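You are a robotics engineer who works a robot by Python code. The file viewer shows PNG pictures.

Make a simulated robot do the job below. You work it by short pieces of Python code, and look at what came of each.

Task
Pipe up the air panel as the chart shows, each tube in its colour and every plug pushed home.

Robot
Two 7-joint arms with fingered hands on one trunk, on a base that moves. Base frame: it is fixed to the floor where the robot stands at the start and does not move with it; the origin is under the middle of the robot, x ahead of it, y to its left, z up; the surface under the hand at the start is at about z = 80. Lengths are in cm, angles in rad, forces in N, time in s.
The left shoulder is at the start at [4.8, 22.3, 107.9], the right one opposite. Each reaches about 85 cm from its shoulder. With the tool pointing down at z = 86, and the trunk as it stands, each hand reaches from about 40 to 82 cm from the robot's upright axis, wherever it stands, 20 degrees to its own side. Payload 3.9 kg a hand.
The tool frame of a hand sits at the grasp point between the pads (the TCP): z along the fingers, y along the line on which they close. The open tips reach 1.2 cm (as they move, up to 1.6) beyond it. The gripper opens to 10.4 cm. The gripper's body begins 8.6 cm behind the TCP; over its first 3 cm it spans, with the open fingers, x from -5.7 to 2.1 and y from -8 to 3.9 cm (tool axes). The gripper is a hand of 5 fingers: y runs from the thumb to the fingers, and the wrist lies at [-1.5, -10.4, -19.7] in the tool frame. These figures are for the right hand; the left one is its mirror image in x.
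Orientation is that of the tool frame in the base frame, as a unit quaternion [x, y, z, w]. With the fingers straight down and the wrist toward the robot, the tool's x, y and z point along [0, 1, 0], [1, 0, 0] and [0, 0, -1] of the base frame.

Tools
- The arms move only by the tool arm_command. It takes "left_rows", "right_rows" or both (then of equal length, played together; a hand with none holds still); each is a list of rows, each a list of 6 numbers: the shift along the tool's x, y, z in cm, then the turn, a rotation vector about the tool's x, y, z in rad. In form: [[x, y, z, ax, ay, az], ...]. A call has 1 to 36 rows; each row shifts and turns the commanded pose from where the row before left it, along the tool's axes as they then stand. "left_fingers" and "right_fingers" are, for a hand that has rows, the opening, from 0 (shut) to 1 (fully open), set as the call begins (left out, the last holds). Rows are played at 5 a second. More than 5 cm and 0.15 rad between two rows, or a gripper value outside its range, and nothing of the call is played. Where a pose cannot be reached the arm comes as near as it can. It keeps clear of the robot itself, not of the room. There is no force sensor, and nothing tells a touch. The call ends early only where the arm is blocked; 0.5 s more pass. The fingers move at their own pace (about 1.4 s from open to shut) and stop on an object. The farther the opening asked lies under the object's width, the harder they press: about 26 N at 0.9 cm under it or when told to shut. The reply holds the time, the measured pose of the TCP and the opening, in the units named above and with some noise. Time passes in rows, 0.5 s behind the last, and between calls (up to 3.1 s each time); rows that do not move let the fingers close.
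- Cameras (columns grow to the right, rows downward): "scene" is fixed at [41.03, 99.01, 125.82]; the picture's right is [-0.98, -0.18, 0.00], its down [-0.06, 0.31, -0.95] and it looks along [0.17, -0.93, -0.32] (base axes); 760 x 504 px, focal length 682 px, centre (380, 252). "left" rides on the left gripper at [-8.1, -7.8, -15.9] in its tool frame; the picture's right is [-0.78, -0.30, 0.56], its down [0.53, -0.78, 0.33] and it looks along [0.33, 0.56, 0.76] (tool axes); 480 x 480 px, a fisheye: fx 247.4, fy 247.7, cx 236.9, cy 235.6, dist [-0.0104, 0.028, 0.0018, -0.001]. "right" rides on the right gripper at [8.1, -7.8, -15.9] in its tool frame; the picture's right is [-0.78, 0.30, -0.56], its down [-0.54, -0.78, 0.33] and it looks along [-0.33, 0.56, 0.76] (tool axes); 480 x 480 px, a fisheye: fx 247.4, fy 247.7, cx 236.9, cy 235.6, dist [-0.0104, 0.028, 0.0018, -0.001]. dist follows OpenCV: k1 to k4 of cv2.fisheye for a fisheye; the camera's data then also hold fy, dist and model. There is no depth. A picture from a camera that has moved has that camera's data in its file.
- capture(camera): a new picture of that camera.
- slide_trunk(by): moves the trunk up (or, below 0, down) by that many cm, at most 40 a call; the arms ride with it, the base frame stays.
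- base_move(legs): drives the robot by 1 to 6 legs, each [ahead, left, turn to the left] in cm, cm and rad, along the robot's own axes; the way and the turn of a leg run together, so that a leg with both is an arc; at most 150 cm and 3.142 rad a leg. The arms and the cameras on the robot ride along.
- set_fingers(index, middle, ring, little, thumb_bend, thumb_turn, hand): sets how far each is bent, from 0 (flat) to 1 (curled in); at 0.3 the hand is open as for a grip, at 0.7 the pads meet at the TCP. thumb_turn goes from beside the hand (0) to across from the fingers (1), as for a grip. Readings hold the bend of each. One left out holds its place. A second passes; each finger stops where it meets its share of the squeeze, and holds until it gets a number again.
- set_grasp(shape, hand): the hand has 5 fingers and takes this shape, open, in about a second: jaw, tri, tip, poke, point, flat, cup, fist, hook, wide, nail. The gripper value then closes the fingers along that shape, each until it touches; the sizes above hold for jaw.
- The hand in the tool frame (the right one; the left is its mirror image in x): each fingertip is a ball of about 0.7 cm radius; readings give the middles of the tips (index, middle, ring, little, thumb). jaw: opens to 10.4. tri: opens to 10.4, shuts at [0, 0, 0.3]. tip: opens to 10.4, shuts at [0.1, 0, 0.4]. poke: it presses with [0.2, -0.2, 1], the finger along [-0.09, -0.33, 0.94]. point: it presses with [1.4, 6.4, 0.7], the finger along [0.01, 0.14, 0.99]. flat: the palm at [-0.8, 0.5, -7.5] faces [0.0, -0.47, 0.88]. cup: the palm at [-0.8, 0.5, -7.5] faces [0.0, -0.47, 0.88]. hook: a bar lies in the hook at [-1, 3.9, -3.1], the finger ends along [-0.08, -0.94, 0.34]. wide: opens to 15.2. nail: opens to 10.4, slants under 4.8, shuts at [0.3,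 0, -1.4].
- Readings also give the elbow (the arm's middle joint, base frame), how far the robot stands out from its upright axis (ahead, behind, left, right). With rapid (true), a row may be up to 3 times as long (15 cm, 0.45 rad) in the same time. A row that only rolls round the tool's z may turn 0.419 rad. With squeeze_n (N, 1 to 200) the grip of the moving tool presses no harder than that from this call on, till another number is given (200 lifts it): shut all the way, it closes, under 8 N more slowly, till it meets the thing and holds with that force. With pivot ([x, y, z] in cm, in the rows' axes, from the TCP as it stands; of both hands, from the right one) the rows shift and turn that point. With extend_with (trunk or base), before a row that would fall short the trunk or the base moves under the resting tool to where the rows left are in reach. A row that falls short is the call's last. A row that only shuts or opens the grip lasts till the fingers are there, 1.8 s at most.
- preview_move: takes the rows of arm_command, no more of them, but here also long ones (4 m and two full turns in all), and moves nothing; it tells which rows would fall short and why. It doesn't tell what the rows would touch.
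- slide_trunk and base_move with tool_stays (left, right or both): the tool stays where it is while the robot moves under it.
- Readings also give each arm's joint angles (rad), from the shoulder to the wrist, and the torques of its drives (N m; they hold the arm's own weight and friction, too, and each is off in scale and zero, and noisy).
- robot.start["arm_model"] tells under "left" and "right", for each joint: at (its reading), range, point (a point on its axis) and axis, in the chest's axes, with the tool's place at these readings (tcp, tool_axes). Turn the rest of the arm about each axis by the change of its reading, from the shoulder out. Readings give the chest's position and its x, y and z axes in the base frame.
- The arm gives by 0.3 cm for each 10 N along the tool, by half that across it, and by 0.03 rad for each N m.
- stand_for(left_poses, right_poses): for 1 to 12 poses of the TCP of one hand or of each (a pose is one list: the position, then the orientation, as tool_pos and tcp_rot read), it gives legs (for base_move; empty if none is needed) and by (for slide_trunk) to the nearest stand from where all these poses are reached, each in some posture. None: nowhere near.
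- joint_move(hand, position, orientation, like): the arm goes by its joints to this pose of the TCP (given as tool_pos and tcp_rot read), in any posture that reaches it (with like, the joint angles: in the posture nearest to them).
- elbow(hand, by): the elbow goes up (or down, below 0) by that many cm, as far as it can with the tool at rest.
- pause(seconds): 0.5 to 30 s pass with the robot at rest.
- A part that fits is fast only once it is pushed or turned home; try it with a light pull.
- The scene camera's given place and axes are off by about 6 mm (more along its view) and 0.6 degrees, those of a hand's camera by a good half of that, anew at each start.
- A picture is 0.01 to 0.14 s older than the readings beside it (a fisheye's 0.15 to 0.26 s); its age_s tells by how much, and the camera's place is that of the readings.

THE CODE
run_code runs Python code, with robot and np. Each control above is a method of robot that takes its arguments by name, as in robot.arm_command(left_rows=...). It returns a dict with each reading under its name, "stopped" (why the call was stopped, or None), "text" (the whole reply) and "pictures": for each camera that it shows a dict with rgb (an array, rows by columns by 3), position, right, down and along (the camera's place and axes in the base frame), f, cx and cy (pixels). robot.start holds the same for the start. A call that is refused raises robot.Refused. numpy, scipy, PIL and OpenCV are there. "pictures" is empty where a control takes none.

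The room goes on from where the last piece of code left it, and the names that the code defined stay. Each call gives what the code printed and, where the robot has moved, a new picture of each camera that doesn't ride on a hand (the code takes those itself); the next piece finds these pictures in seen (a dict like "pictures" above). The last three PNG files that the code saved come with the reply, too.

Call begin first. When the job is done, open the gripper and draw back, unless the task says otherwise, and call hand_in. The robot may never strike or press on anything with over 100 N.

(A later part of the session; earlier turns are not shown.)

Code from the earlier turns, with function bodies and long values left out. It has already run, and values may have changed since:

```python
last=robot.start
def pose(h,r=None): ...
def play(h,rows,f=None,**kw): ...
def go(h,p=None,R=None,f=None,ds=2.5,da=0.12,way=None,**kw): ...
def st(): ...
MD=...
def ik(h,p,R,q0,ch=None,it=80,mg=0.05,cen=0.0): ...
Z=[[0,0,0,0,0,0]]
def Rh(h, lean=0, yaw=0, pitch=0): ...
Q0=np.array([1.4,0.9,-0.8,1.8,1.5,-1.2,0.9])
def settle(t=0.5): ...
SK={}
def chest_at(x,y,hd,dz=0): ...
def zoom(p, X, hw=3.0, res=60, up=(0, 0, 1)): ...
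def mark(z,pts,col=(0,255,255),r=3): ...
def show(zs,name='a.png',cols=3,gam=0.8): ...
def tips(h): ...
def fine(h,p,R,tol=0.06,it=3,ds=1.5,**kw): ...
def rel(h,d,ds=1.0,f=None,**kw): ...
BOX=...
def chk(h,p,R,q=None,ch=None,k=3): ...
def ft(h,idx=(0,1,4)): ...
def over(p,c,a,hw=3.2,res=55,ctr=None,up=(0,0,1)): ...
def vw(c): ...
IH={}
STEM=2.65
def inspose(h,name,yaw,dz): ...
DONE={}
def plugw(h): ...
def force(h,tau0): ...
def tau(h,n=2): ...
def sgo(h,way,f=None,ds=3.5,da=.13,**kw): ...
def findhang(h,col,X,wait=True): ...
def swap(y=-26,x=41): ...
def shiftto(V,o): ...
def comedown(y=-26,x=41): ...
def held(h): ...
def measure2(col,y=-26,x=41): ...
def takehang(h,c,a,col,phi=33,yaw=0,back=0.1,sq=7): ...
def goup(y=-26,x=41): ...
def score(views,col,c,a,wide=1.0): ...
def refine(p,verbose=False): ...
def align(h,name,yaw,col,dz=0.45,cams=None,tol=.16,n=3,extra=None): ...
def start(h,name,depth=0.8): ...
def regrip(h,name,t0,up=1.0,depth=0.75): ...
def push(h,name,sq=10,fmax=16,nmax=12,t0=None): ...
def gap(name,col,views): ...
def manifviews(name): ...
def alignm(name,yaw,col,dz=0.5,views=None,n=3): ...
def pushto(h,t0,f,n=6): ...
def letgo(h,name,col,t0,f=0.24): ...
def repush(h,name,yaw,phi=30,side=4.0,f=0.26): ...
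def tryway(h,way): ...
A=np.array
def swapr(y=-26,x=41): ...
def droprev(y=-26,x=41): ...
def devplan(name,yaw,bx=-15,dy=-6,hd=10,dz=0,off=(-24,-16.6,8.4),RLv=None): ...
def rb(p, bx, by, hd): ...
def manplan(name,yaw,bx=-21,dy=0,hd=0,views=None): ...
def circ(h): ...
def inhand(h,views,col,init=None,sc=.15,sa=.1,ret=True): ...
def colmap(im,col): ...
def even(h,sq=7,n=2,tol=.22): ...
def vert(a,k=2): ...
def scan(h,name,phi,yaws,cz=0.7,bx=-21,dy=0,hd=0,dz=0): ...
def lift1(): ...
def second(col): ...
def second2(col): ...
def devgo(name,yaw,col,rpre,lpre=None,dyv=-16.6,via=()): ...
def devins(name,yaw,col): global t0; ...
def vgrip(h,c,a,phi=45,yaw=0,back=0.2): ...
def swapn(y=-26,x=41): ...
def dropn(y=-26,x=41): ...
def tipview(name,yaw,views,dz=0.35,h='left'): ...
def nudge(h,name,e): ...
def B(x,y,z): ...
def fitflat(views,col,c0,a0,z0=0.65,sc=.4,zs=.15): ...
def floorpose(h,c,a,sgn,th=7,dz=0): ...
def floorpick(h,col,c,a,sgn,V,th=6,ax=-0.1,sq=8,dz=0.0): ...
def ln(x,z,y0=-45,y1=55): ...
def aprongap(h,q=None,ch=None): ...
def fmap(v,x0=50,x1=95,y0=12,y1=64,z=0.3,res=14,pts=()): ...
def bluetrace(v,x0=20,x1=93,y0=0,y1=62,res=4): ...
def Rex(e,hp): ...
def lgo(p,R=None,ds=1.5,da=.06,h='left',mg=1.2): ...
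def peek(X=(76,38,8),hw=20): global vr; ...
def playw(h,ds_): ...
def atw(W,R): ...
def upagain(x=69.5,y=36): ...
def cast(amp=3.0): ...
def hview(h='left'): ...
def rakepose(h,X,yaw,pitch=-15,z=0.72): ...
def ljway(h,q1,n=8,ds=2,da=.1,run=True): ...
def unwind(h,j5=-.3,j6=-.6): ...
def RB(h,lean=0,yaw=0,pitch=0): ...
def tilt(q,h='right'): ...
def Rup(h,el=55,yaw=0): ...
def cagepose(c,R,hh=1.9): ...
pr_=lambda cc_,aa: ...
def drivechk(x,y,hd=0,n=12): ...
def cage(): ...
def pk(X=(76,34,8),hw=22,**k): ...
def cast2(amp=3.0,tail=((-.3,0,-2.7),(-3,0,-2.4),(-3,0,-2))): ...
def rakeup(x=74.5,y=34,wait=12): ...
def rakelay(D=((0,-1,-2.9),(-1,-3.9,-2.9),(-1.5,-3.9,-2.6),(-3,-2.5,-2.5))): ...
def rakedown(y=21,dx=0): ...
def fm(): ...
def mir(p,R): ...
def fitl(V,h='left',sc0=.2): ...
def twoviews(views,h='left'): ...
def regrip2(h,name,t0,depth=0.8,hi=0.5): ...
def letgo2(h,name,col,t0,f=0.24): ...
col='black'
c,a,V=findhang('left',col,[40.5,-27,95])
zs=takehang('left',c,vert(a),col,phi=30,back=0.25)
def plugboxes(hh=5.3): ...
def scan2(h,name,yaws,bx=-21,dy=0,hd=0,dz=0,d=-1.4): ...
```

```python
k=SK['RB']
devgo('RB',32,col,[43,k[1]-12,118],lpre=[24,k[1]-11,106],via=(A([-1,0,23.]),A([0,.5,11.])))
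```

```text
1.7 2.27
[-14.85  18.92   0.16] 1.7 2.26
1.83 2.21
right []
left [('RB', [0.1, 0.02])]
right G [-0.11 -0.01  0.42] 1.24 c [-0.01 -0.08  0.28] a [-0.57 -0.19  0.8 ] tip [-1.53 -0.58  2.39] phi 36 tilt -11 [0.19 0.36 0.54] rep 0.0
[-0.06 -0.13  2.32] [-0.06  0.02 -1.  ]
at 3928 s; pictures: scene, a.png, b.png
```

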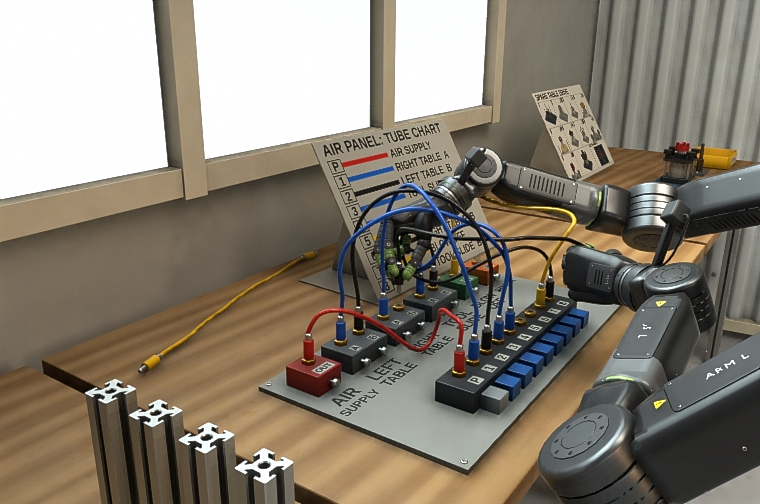

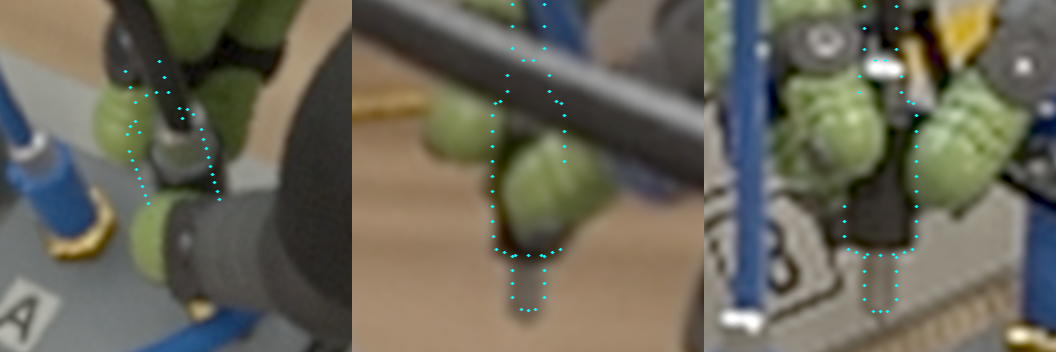

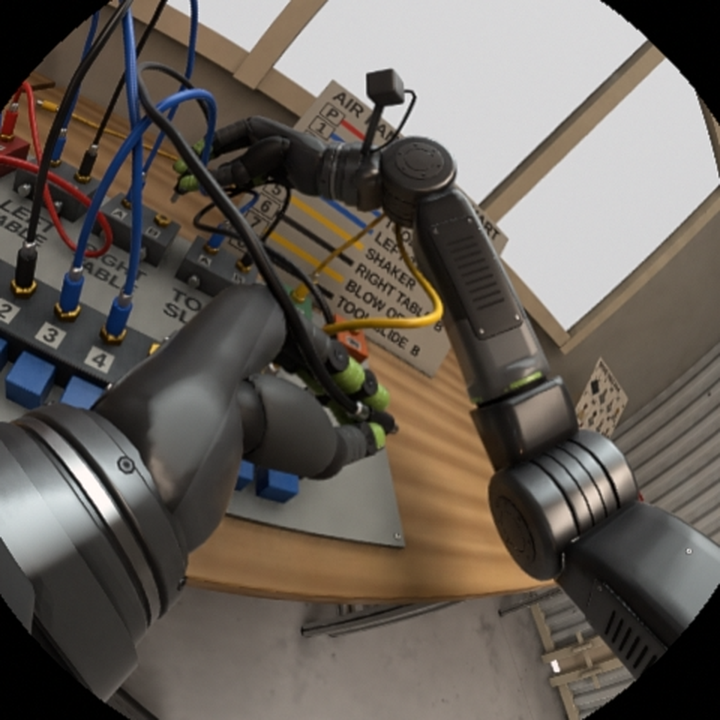

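```python
print(ft('left')); pl,Rl=pose('left'); vl=vw('left'); sc=vw('scene'); vr=vw('right')
show([zoom(vl,pl,4,60,up=Rl[:,1]),zoom(sc,pl,6,40),zoom(vr,pl,6,40)],gam=.55)
```

```text
[-1.1   0.62  0.42  0.89  0.44  0.36  0.09 -1.21  0.4 ]
at 3929 s; pictures: a.png
```

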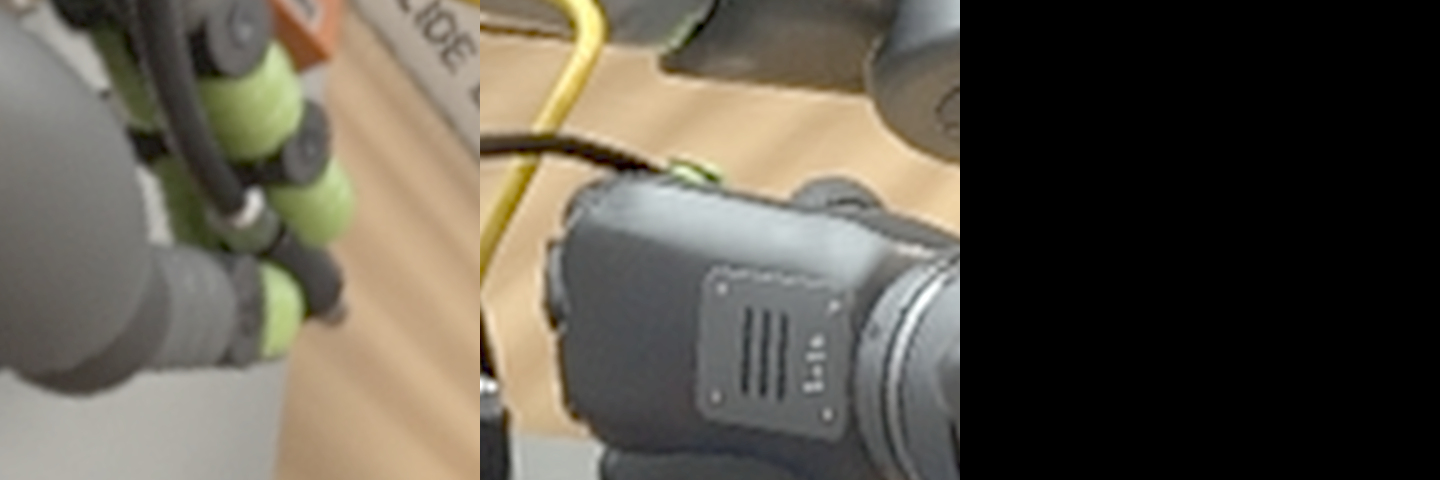

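```python
zs=align('right','RB',32,col,dz=0.55); show(zs,'b.png',gam=.6)
V=[refine(vw('left')),vw('scene')]; p,R=pose('right'); c,a=IH['right']
show([mark(over(v,p+R@c,R@a,hw=2.6,res=70,ctr=k+[0,0,1.7]),[k],(255,0,0),2) for v in V],gam=.55); print(ft('left'),ft('right'))
```

```text
right G [-0.1  -0.02  0.39] 1.23 c [-0.26 -0.06  0.26] a [-0.57 -0.16  0.8 ] tip [-1.78 -0.49  2.39] phi 35 tilt -9 [0.27 0.38 0.53] rep 0.0
  off [ 0.12 -0.09  0.4 ] axis [ 0.01  0.02 -1.  ]
[-0.96  0.56  0.51  0.89  0.44  0.36  0.09 -1.21  0.4 ] [ 0.87  0.74  0.4  -0.8   0.99  0.48 -0.02 -1.24  0.29]
at 3933 s; pictures: scene, b.png, a.png
```

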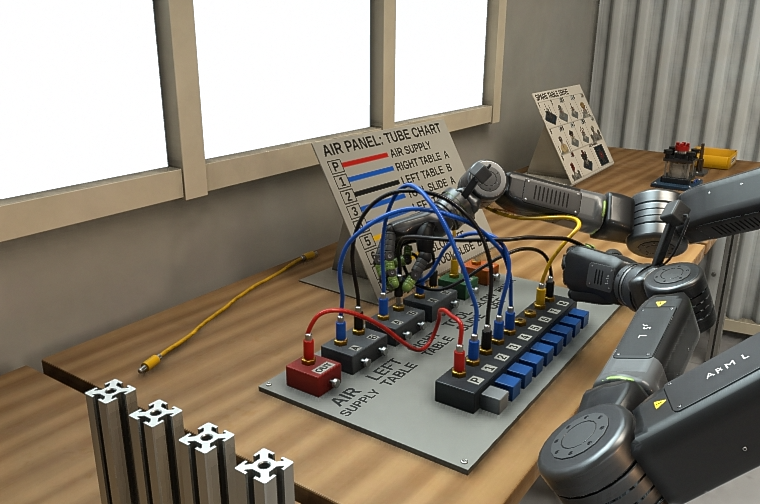

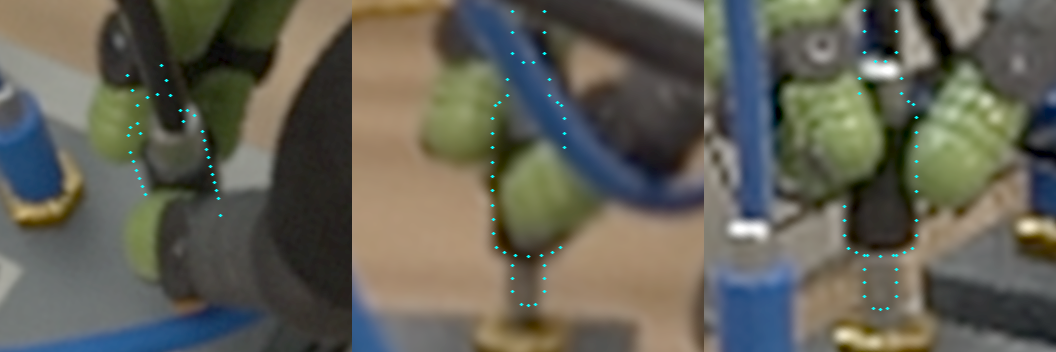

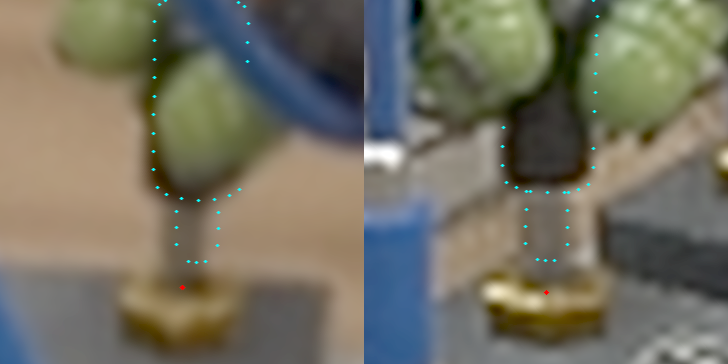

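```python
t0=start('right','RB',0.7)
def seatview(name,V,hw=2.8,res=65): return [mark(zoom(v,SK[name]+[0,0,1.7],hw,res),[SK[name],SK[name]+[0,0,2.6],SK[name]+[0,0,3.6]],(255,0,0),2) for v in V]
V=[refine(vw('left')),vw('scene')]; show(seatview('RB',V)+seatview('RA',V[1:]),gam=.55); print(ft('left'))
```

```text
0 tip [ 0.14 -0.22  0.02] F [-0.8 -1.4  1.2] [ 0.87  0.74  0.4  -0.8   0.91  0.46 -0.02 -1.24  0.29]
1 tip [ 0.19 -0.08 -0.16] F [-1.5 -1.3  3.4] [ 0.87  0.74  0.4  -0.8   0.91  0.46  0.08 -1.29  0.29]
2 tip [ 0.18 -0.13 -0.25] F [-0.6 -2.1  6.3] [ 0.87  0.74  0.4  -0.8   0.91  0.46  0.08 -1.29  0.29]
[-0.96  0.56  0.51  0.89  0.44  0.36  0.09 -1.21  0.4 ]
at 3939 s; pictures: scene, a.png
```

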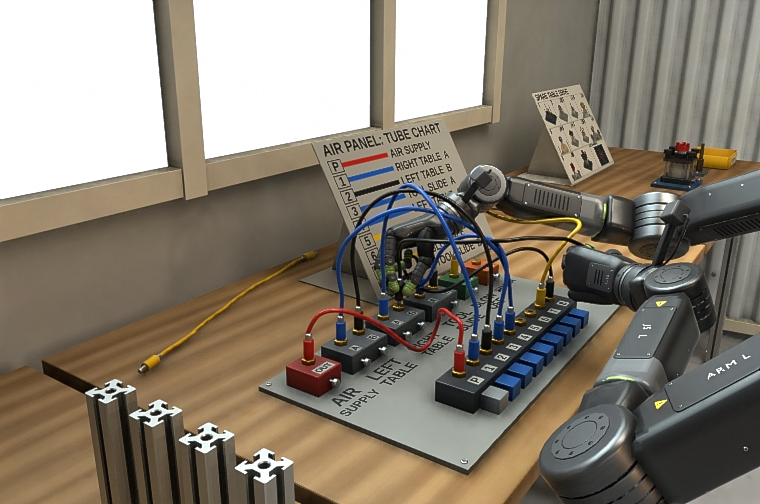

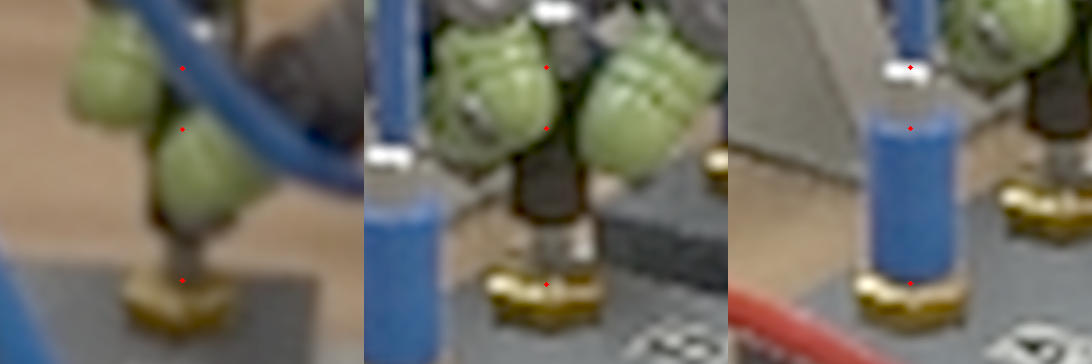

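```python
def steps(h,name,t0,n=5,dz=-.25,fmax=13,cams=('scene',),d0=(0,0)):
    zs=[]
    for i in range(n):
        rel(h,[d0[0]*(i==0),d0[1]*(i==0),dz],.15); settle(); F=force(h,t0); print(plugw(h)[0]-SK[name],F.round(1),ft(h))
        zs.append(seatview(name,[vw(c) if c=='scene' else refine(vw(c)) for c in cams],3,50))
        if F[2]>fmax: break
    show([z[j] for j in range(len(cams)) for z in zs],gam=.55,cols=len(zs))
play('right',Z,squeeze_n=10)
steps('right','RB',t0,4,fmax=10,cams=('scene','left'),d0=(.1,.15))
```

```text
[ 0.13 -0.21 -0.62] [-1.2 -1.4  6.1] [ 0.79  0.61  0.41 -0.92  0.85  0.48  0.07 -1.23  0.26]
[ 0.25  0.04 -0.65] [-1.  -1.4  7.6] [ 0.7   0.48  0.46 -0.92  0.85  0.48  0.25 -1.15  0.33]
[ 0.25 -0.17 -0.85] [-0.6 -2.  10.1] [ 0.7   0.48  0.46 -0.92  0.85  0.48  0.25 -1.15  0.33]
at 3943 s; pictures: scene, a.png
```

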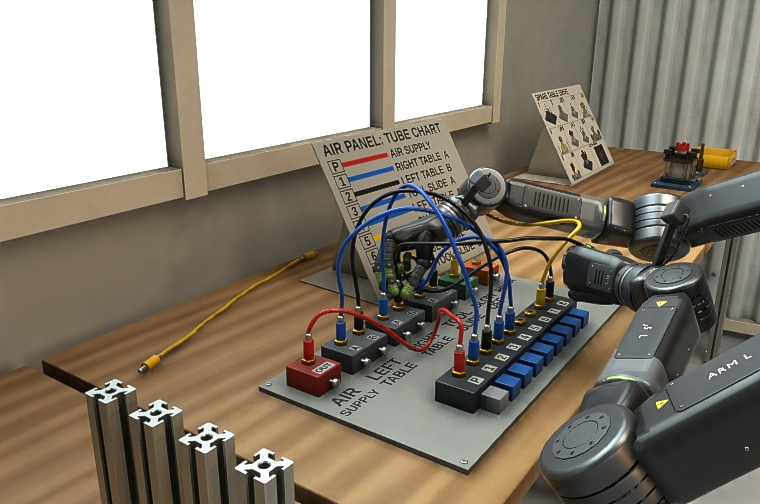

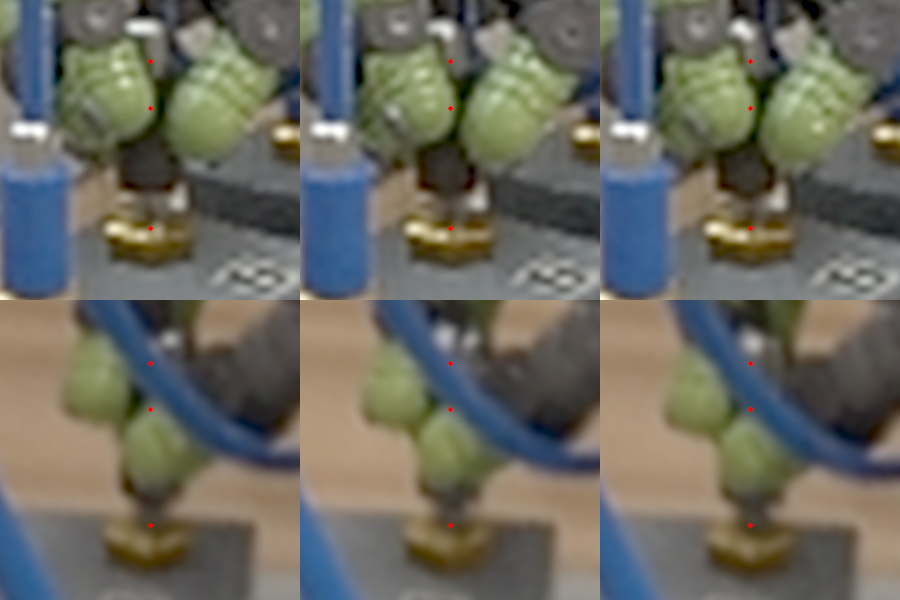

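```python
def tocollar(h,name,yaw,t0,gap_,phi=14,cams=('scene',)):
    F=force(h,t0); rel(h,[0,0,max(0,F[2]-3)*0.05]); play(h,Z,0.21); settle(); p,R=pose(h)
    Rn=Rh(h,phi,yaw); a=Rn.T@A([0,0,-1.]); IH[h]=(A([0,-.1,.38])+2.0*a,a)
    P=SK[name]+[0,0,gap_-1.35]-Rn@(IH[h][0]+STEM*a); print(P-p,chk(h,P-[0,0,gap_+.2],Rn,k=3))
    go(h,p+[0,0,.8],R,ds=.3); sgo(h,(P+[0,0,.25],Rn),ds=.25,da=.03); fine(h,P+[0,0,.25],Rn,it=2,tol=.08,ds=.3); settle()
    V=[vw(c) if c=='scene' else refine(vw(c)) for c in cams]; vo=refine(vw(h))
    show(seatview(name,V,3.4,55)+[zoom(vo,SK[name]+[0,0,2.5],3.4,55,up=Rn[:,1])],gam=.55); print(tips(h)[[0,1,4]]-SK[name])
tocollar('right','RB',32,t0,0.7,cams=('scene','left')); print(ft('left'))
```

```text
[-0.01  0.03  2.52] [(2.3, 'pRA', 'iDIP'), (2.6, 'tRA', 'iDIP'), (2.8, 'tTA', 'lDIP')]
[[ 1.1   1.81  4.47]
 [ 2.05  0.28  4.13]
 [-1.42 -0.96  4.44]]
[-1.02  0.38  0.47  0.89  0.44  0.36  0.09 -1.21  0.4 ]
at 3954 s; pictures: scene, a.png
```

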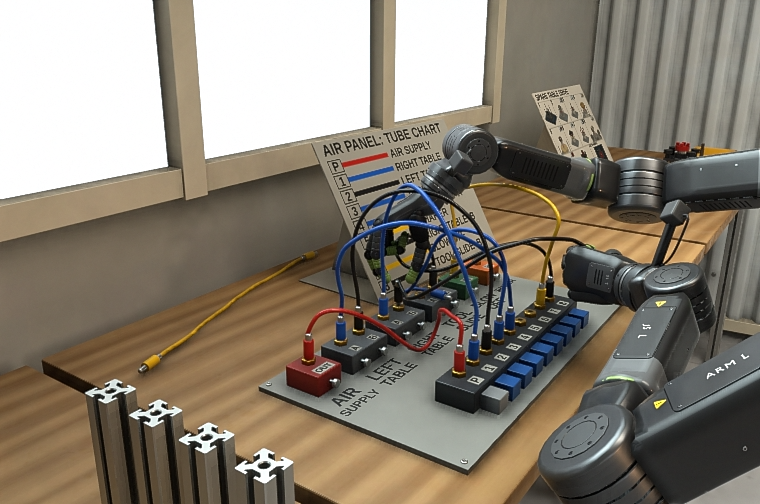

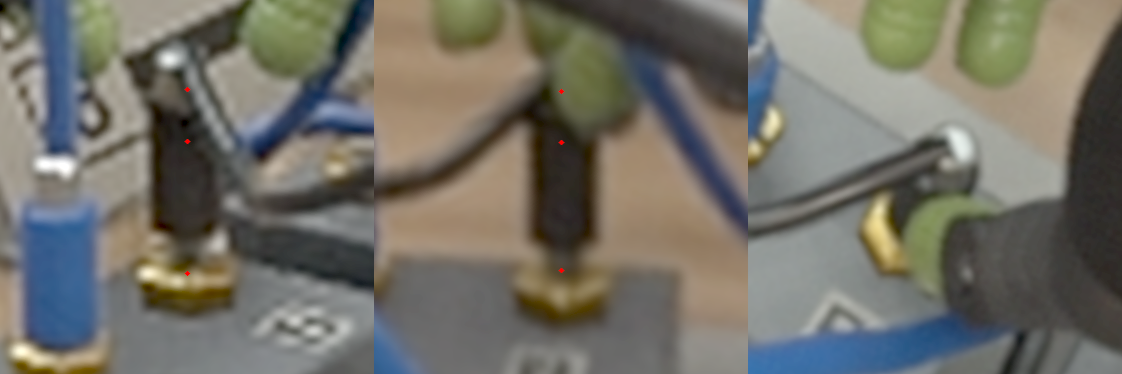

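```python
rel('right',[.15,0,-.2],.1); rel('right',[0,0,-.2],.1); t0=tau('right'); play('right',Z,0.0,squeeze_n=10); settle(); print(ft('right'),force('right',t0).round(1),tips('right')[[0,1,4]]-k)
steps('right','RB',t0,4,fmax=12,cams=('scene','left'),d0=(-.2,0))
```

```text
[ 0.84  0.4   0.38 -0.97  0.56  0.31 -0.04 -1.08  0.26] [-0.1 -0.3  0.8] [[ 0.18  0.96  4.08]
 [ 1.26 -0.45  3.72]
 [-0.6  -0.58  3.98]]
[ 0.06  0.   -0.86] [1.9 0.2 3.5] [ 0.89  0.43  0.52 -0.97  0.56  0.31  0.1  -1.12  0.31]
[ 0.03 -0.05 -0.86] [ 2.1 -0.8  6.6] [ 0.85  0.38  0.43 -0.97  0.56  0.31  0.1  -1.12  0.31]
[ 0.14  0.07 -0.85] [2.9 0.8 8.2] [ 0.85  0.38  0.43 -0.97  0.56  0.31  0.1  -1.12  0.31]
[ 0.06  0.08 -1.02] [ 4.6  0.7 10.3] [ 0.79  0.38  0.33 -0.86  0.48  0.15  0.1  -1.12  0.31]
at 3965 s; pictures: scene, a.png
```

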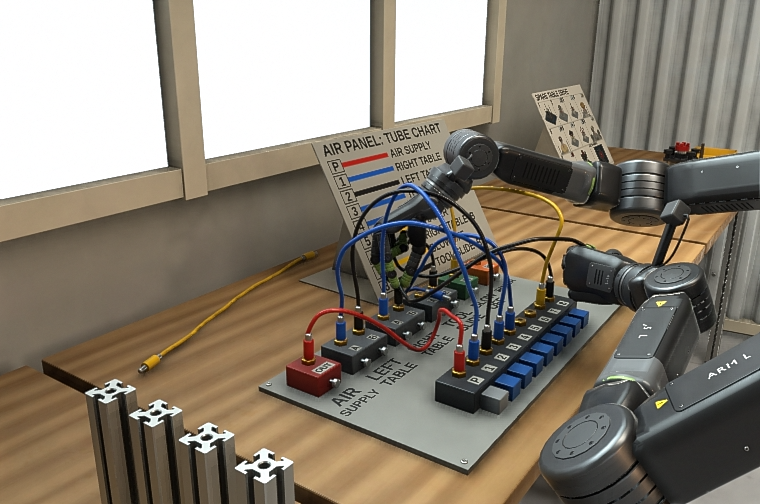

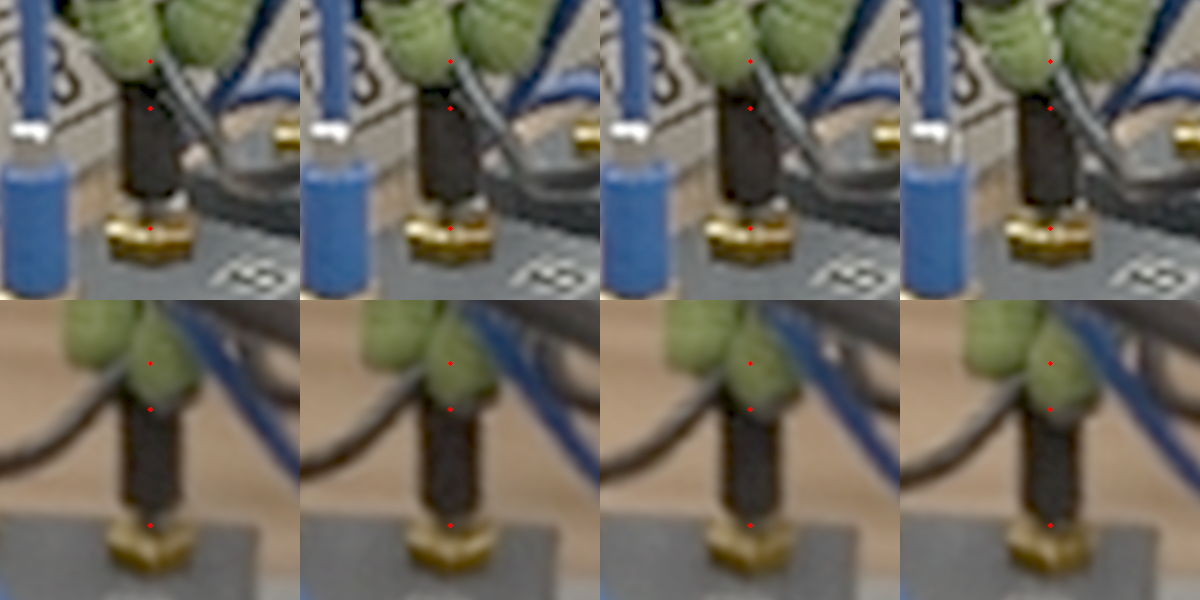

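```python
steps('right','RB',t0,5,fmax=16,cams=('scene','left'))
```

```text
[ 0.12  0.11 -1.31] [2.8 0.8 9.2] [ 0.79  0.38  0.33 -0.86  0.48  0.15  0.1  -1.12  0.31]
[ 0.2   0.09 -1.46] [3.8 0.5 9.9] [ 0.79  0.38  0.33 -0.86  0.48  0.15  0.1  -1.12  0.31]
[ 0.24  0.1  -1.49] [ 3.2  0.8 13. ] [ 0.79  0.38  0.33 -0.86  0.48  0.15  0.1  -1.12  0.31]
[ 0.23  0.11 -1.51] [ 3.5  1.1 15.7] [ 0.79  0.38  0.33 -0.86  0.48  0.15  0.1  -1.12  0.31]
[ 0.05  0.2  -1.5 ] [ 3.7 -0.7 19.1] [ 0.76  0.31  0.36 -0.86  0.48  0.15  0.1  -1.12  0.31]
at 3970 s; pictures: scene, a.png
```

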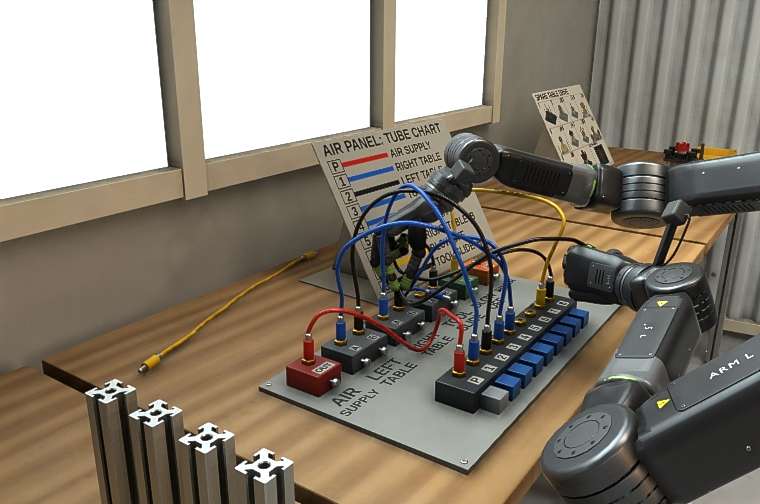

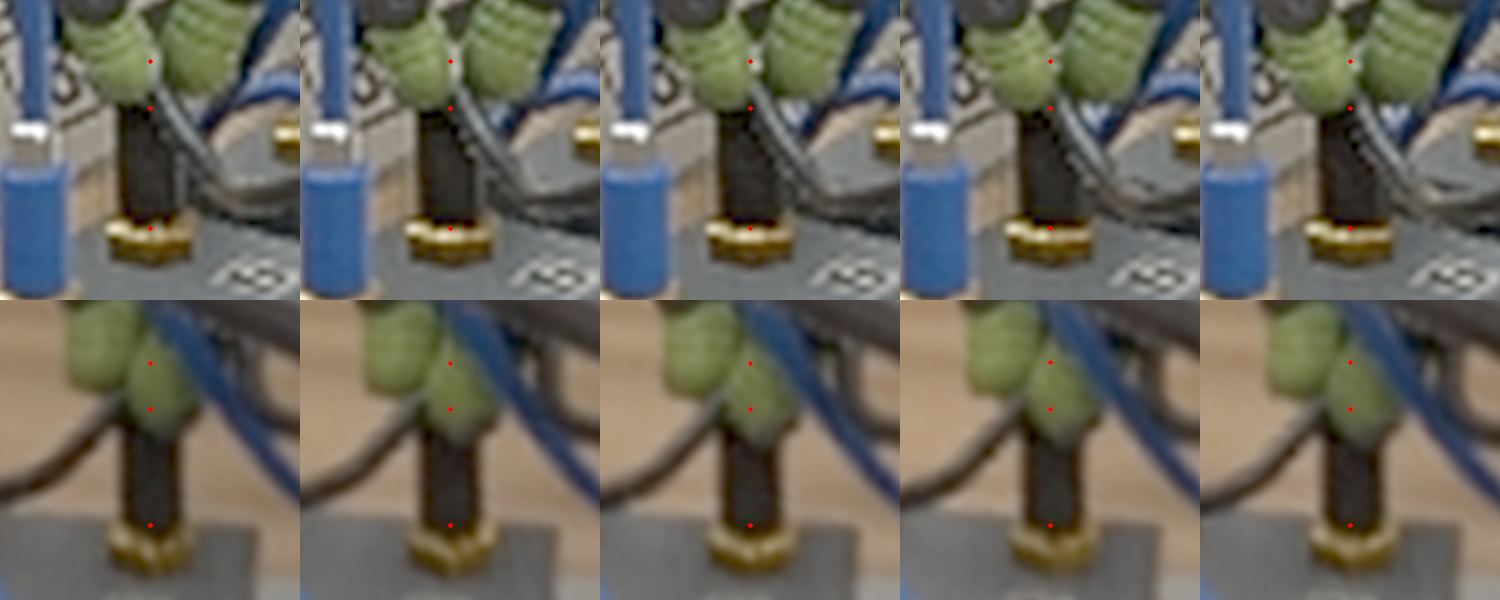

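```python
letgo2('right','RB',col,t0); plugboxes()
p,R=pose('right'); sgo('right',(p+[0,0,7],R),ds=1); settle()
sc=vw('scene'); vl=refine(vw('left')); vr=refine(vw('right'))
show([seatview(n,[sc])[0] for n in ('RA','RB','TA','TB')]+[zoom(v,A([48,21,88.]),11.375,16) for v in (sc,vl,vr)],gam=.55,cols=4); print(ft('left'))
```

```text
home [ 3.7 -0.7 19.1] [ 0.05  0.2  -1.5 ]
pull [ 1.7 -0.3 -2.3] rose 0.38
again [ 1.5 -0.7 10.1] 0.22
[-1.02  0.38  0.47  0.89  0.44  0.36  0.09 -1.21  0.4 ]
at 3985 s; pictures: scene, a.png
```

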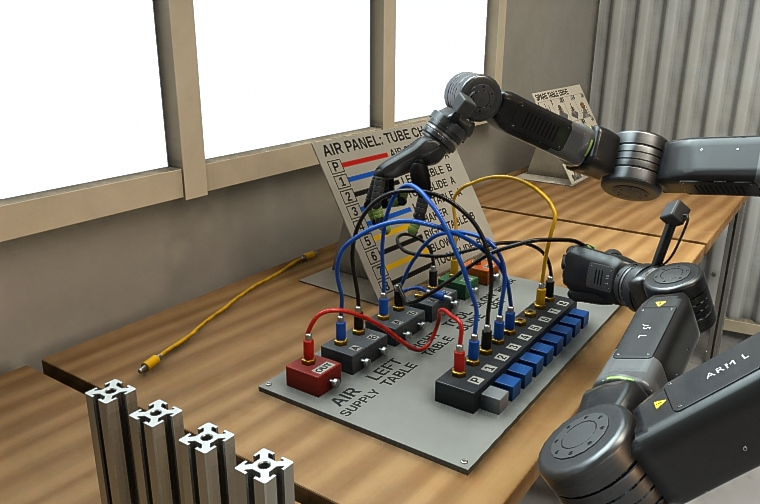

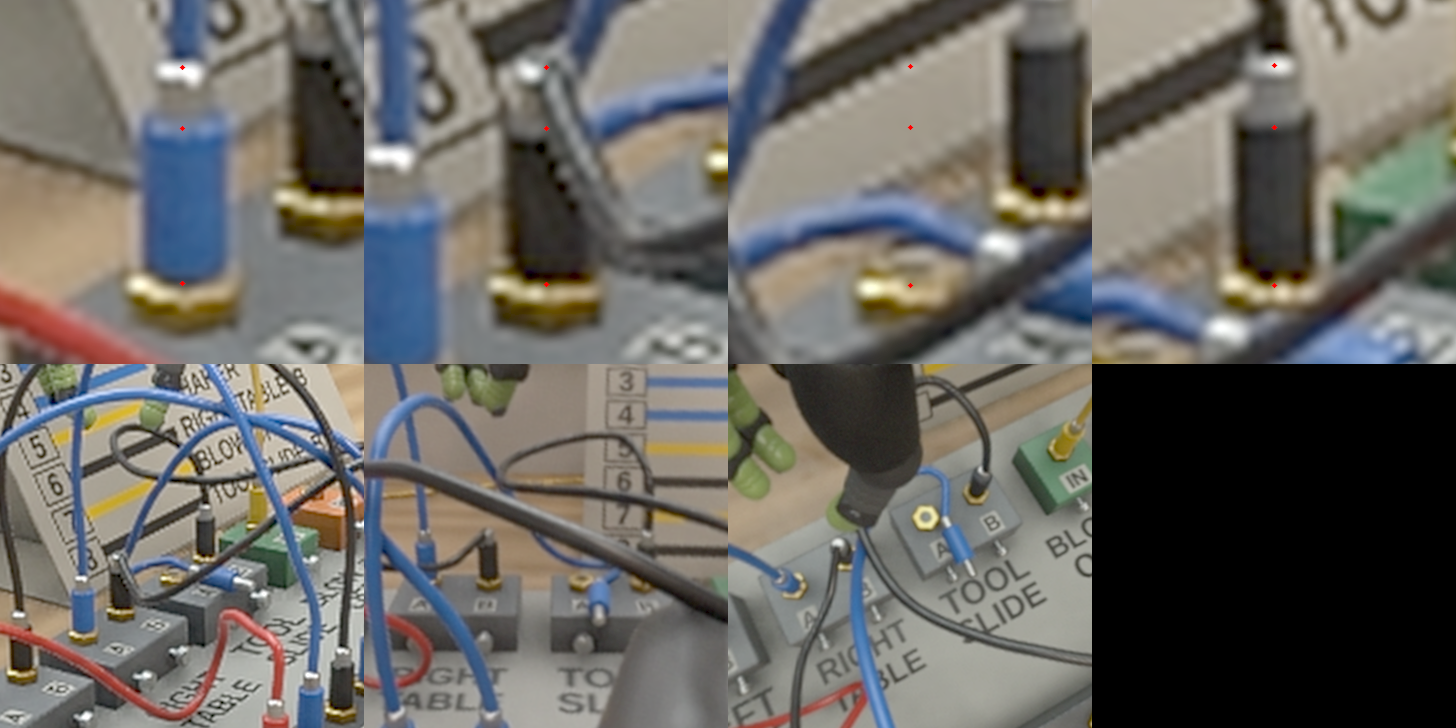

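```python
del DONE['TA']; BOX.pop('pTA'); BOX.pop('tTA')
p,R=pose('right'); sgo('right',(p+[0,-1,10],R),ds=1.2)
sgo('right',(A([38,-4,122.]),Rh('right',45,25,5)),ds=1.5); settle()
V=[vw('right'),vw('left'),vw('scene')]
X=A([40,18,96.]); show([zoom(V[0],X,20,15),zoom(V[1],X,20,15),zoom(V[2],X,20,15)],gam=.6,cols=2); print(ft('left')); st()
```

```text
[-1.02  0.38  0.47  0.89  0.44  0.36  0.09 -1.21  0.4 ]
left [25.75  8.51 92.96] x [-0.02  0.21 -0.98] y [0.96 0.29 0.05] z [ 0.29 -0.93 -0.2 ] w 0.02 q [ 0.97  0.32 -1.46  2.17 -0.32 -1.02  2.59] elb [ 8.23 54.1  88.87]
right [ 37.8   -4.17 122.03] x [-0.3   0.64  0.71] y [0.93 0.36 0.06] z [-0.22  0.68 -0.7 ] w 2.54 q [ 1.57  0.97 -0.41  1.4   1.8  -1.7   0.6 ] elb [ 16.31 -25.18 108.96]
base [-14.84  18.92] 9.4 trunk [-21.5, 17.7] t 3992.8
at 3993 s; pictures: scene, a.png
```

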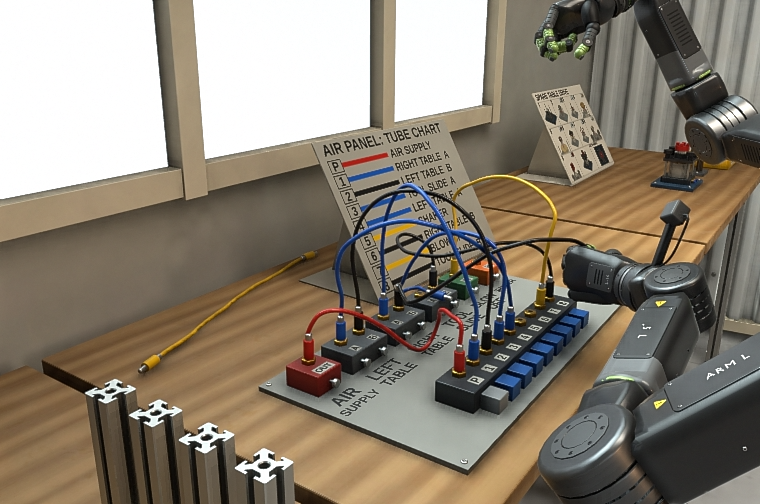

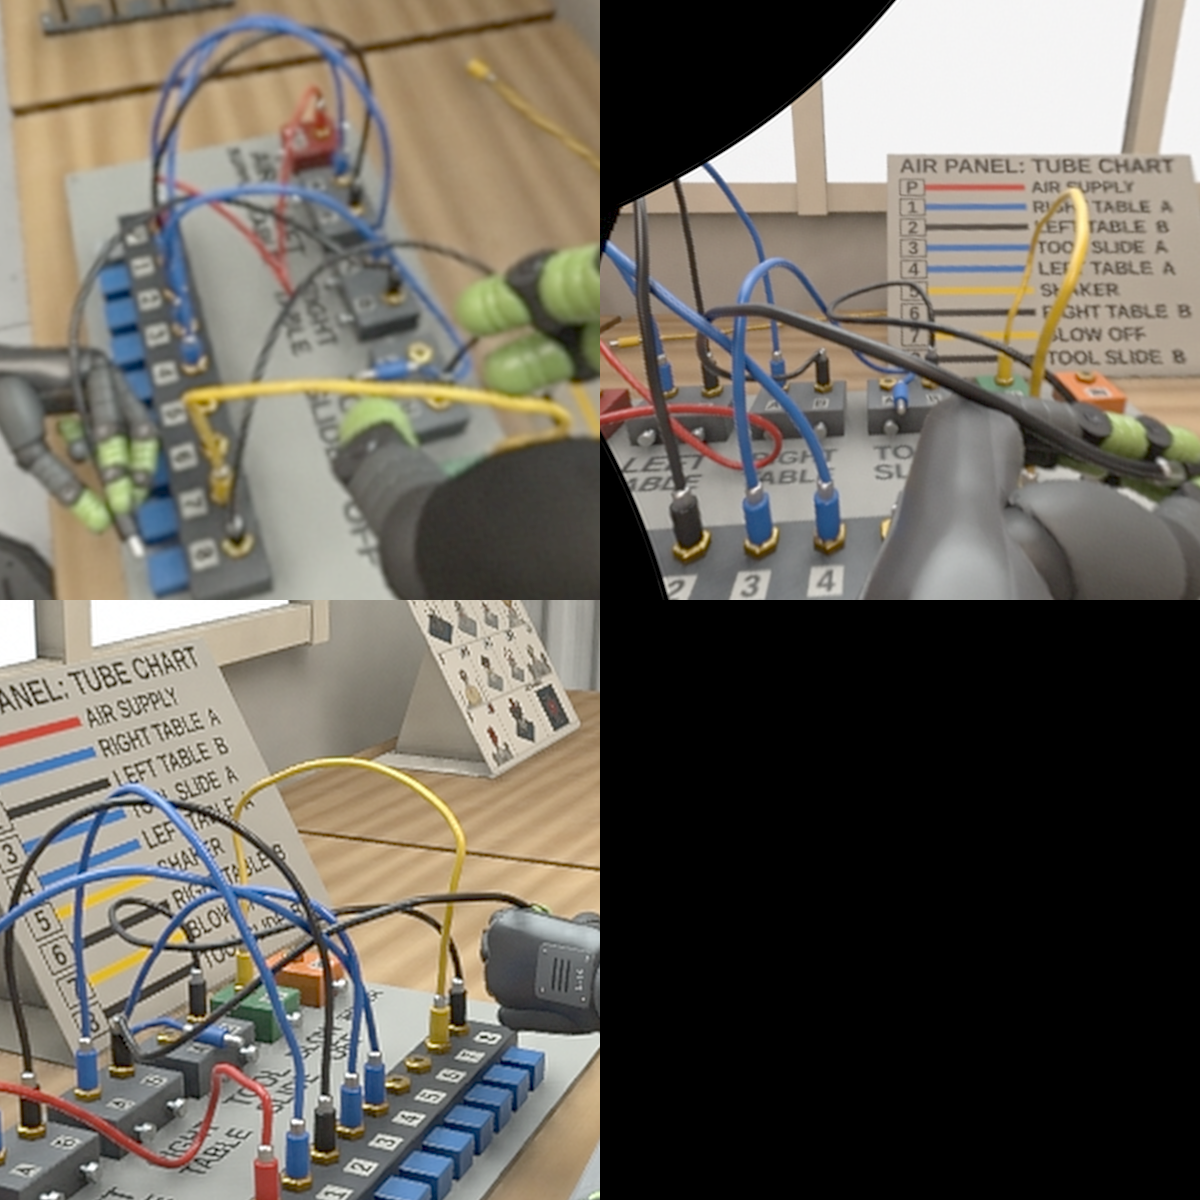

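```python
sgo('right',(A([25,-22,112.]),Rh('right',60,20,5)),ds=2.5)
for w in [(A([24,13,102.]),Rh('left',60,0,5)),(A([27,19,115.]),Rh('left',45,-5,5)),(A([33,15,123.]),Rh('left',40,-5,5))]:
    sgo('left',w,ds=1.2,da=.05); print(ft('left'))
settle(); V=[vw('right'),vw('scene')]; X=A([40,18,104.]); show([zoom(v,X,24,14) for v in V],gam=.6)
```

```text
[-1.02  0.38  0.47  0.89  0.44  0.36  0.09 -1.21  0.4 ]
off by 1.12 cm 0.077 rad
[-1.02  0.38  0.47  0.89  0.44  0.36  0.09 -1.13  0.4 ]
off by 1.62 cm 0.077 rad
Traceback (most recent call last):
  File "code340", line 3, in <module>
    sgo('left',w,ds=1.2,da=.05); print(ft('left'))
    ~~~^^^^^^^^^^^^^^^^^^^^^^^^
  File "code62", line 26, in sgo
    if r.get('stopped') or np.linalg.norm(pose(h)[0]-way[-1][0])>1.2: raise RuntimeError('move fell short')
                                                                      ^^^^^^^^^^^^^^^^^^^^^^^^^^^^^^^^^^^^^
RuntimeError: move fell short
at 4003 s; pictures: scene
```

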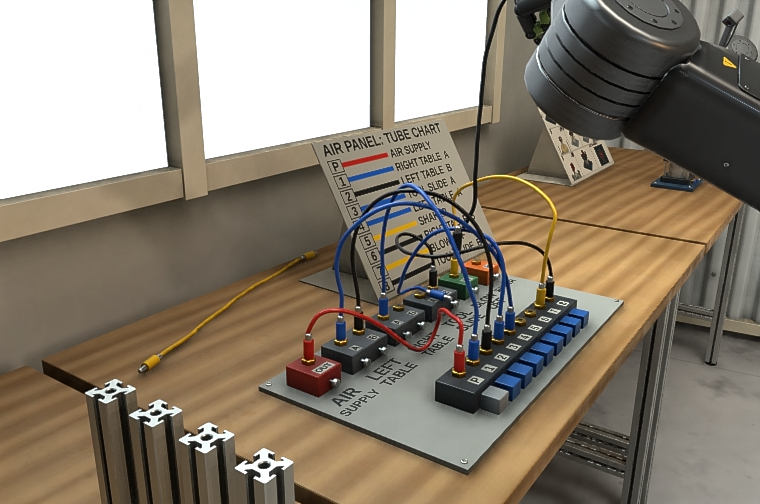

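```python
st(); print(ft('left'),last['left_joint torques']); print(MD['left']['rg'].T)
V=[vw('right'),vw('scene'),vw('left')]; X=A([41,22,97.]); show([zoom(v,X,18,18) for v in V]+[zoom(V[1],A([41,25,90.]),12,27)],gam=.6,cols=2)
```

```text
left [ 32.04  14.85 124.29] x [ 0.1   0.79 -0.61] y [ 0.99 -0.02  0.13] z [ 0.09 -0.62 -0.78] w 0.02 q [ 2.14  0.33 -1.22  1.64  1.46 -1.2   1.49] elb [ 12.03  54.58 123.86]
right [ 25.25 -21.98 111.86] x [-0.17  0.47  0.87] y [0.96 0.27 0.04] z [-0.22  0.84 -0.5 ] w 2.54 q [ 0.31  1.15  0.83  1.5   2.1  -1.85  0.47] elb [  1.24 -31.84  97.97]
base [-14.84  18.92] 9.4 trunk [-21.5, 17.7] t 4003.2
[-1.    0.3   0.35  0.89  0.44  0.36  0.09 -1.13  0.4 ] [16.43, 1.76, 6.7, -1.71, -0.69, 0.97, -0.11]
[[-1.15 -0.4  -2.57  0.03 -2.86 -2.01 -3.  ]
 [ 2.97  2.57  2.57  2.51  2.86  2.01  3.  ]]
at 4005 s; pictures: a.png
```

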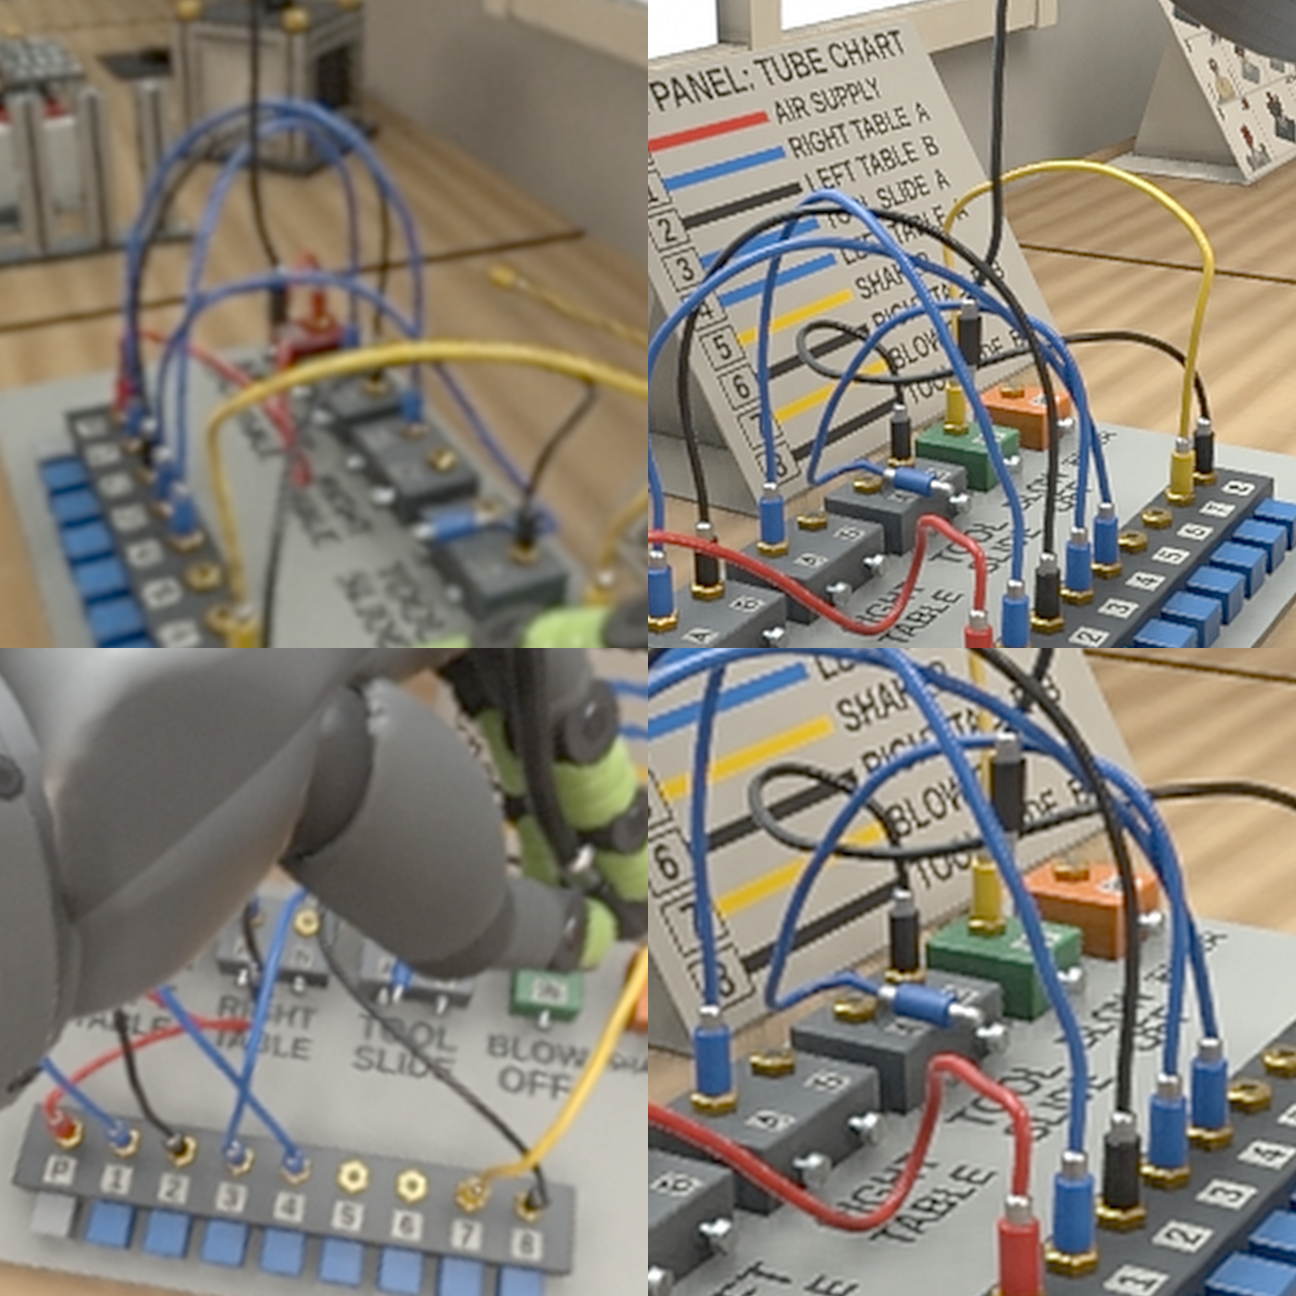

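```python
del DONE['RB']; BOX.pop('pRB'); BOX.pop('tRB')
p,R=pose('left'); rel('left',[0,0,.3]); t0=tau('left')
for i in range(4):
    rel('left',[0,-1,3.5],.7); settle(); print(pose('left')[0],force('left',t0).round(1),ft('left'))
    if force('left',t0)[2]<-5: break
V=[vw('right'),vw('scene')]; X=A([40,20,105.]); show([zoom(v,X,22,14) for v in V],gam=.6)
```

```text
[ 32.01  13.69 128.12] [-0.2 -1.1  0.2] [-1.    0.3   0.35  0.89  0.44  0.36  0.09 -1.13  0.4 ]
[ 31.89  12.78 131.55] [ 0.1 -2.7  1.2] [-1.    0.3   0.35  0.89  0.44  0.36  0.09 -1.13  0.4 ]
[ 31.94  11.93 134.93] [ 0.8 -4.6  1.7] [-1.    0.3   0.35  0.89  0.44  0.36  0.09 -1.13  0.4 ]
[ 31.84  10.99 138.56] [-0.2 -5.   2.1] [-1.    0.3   0.35  0.89  0.44  0.36  0.09 -1.13  0.4 ]
at 4016 s; pictures: scene, a.png
```

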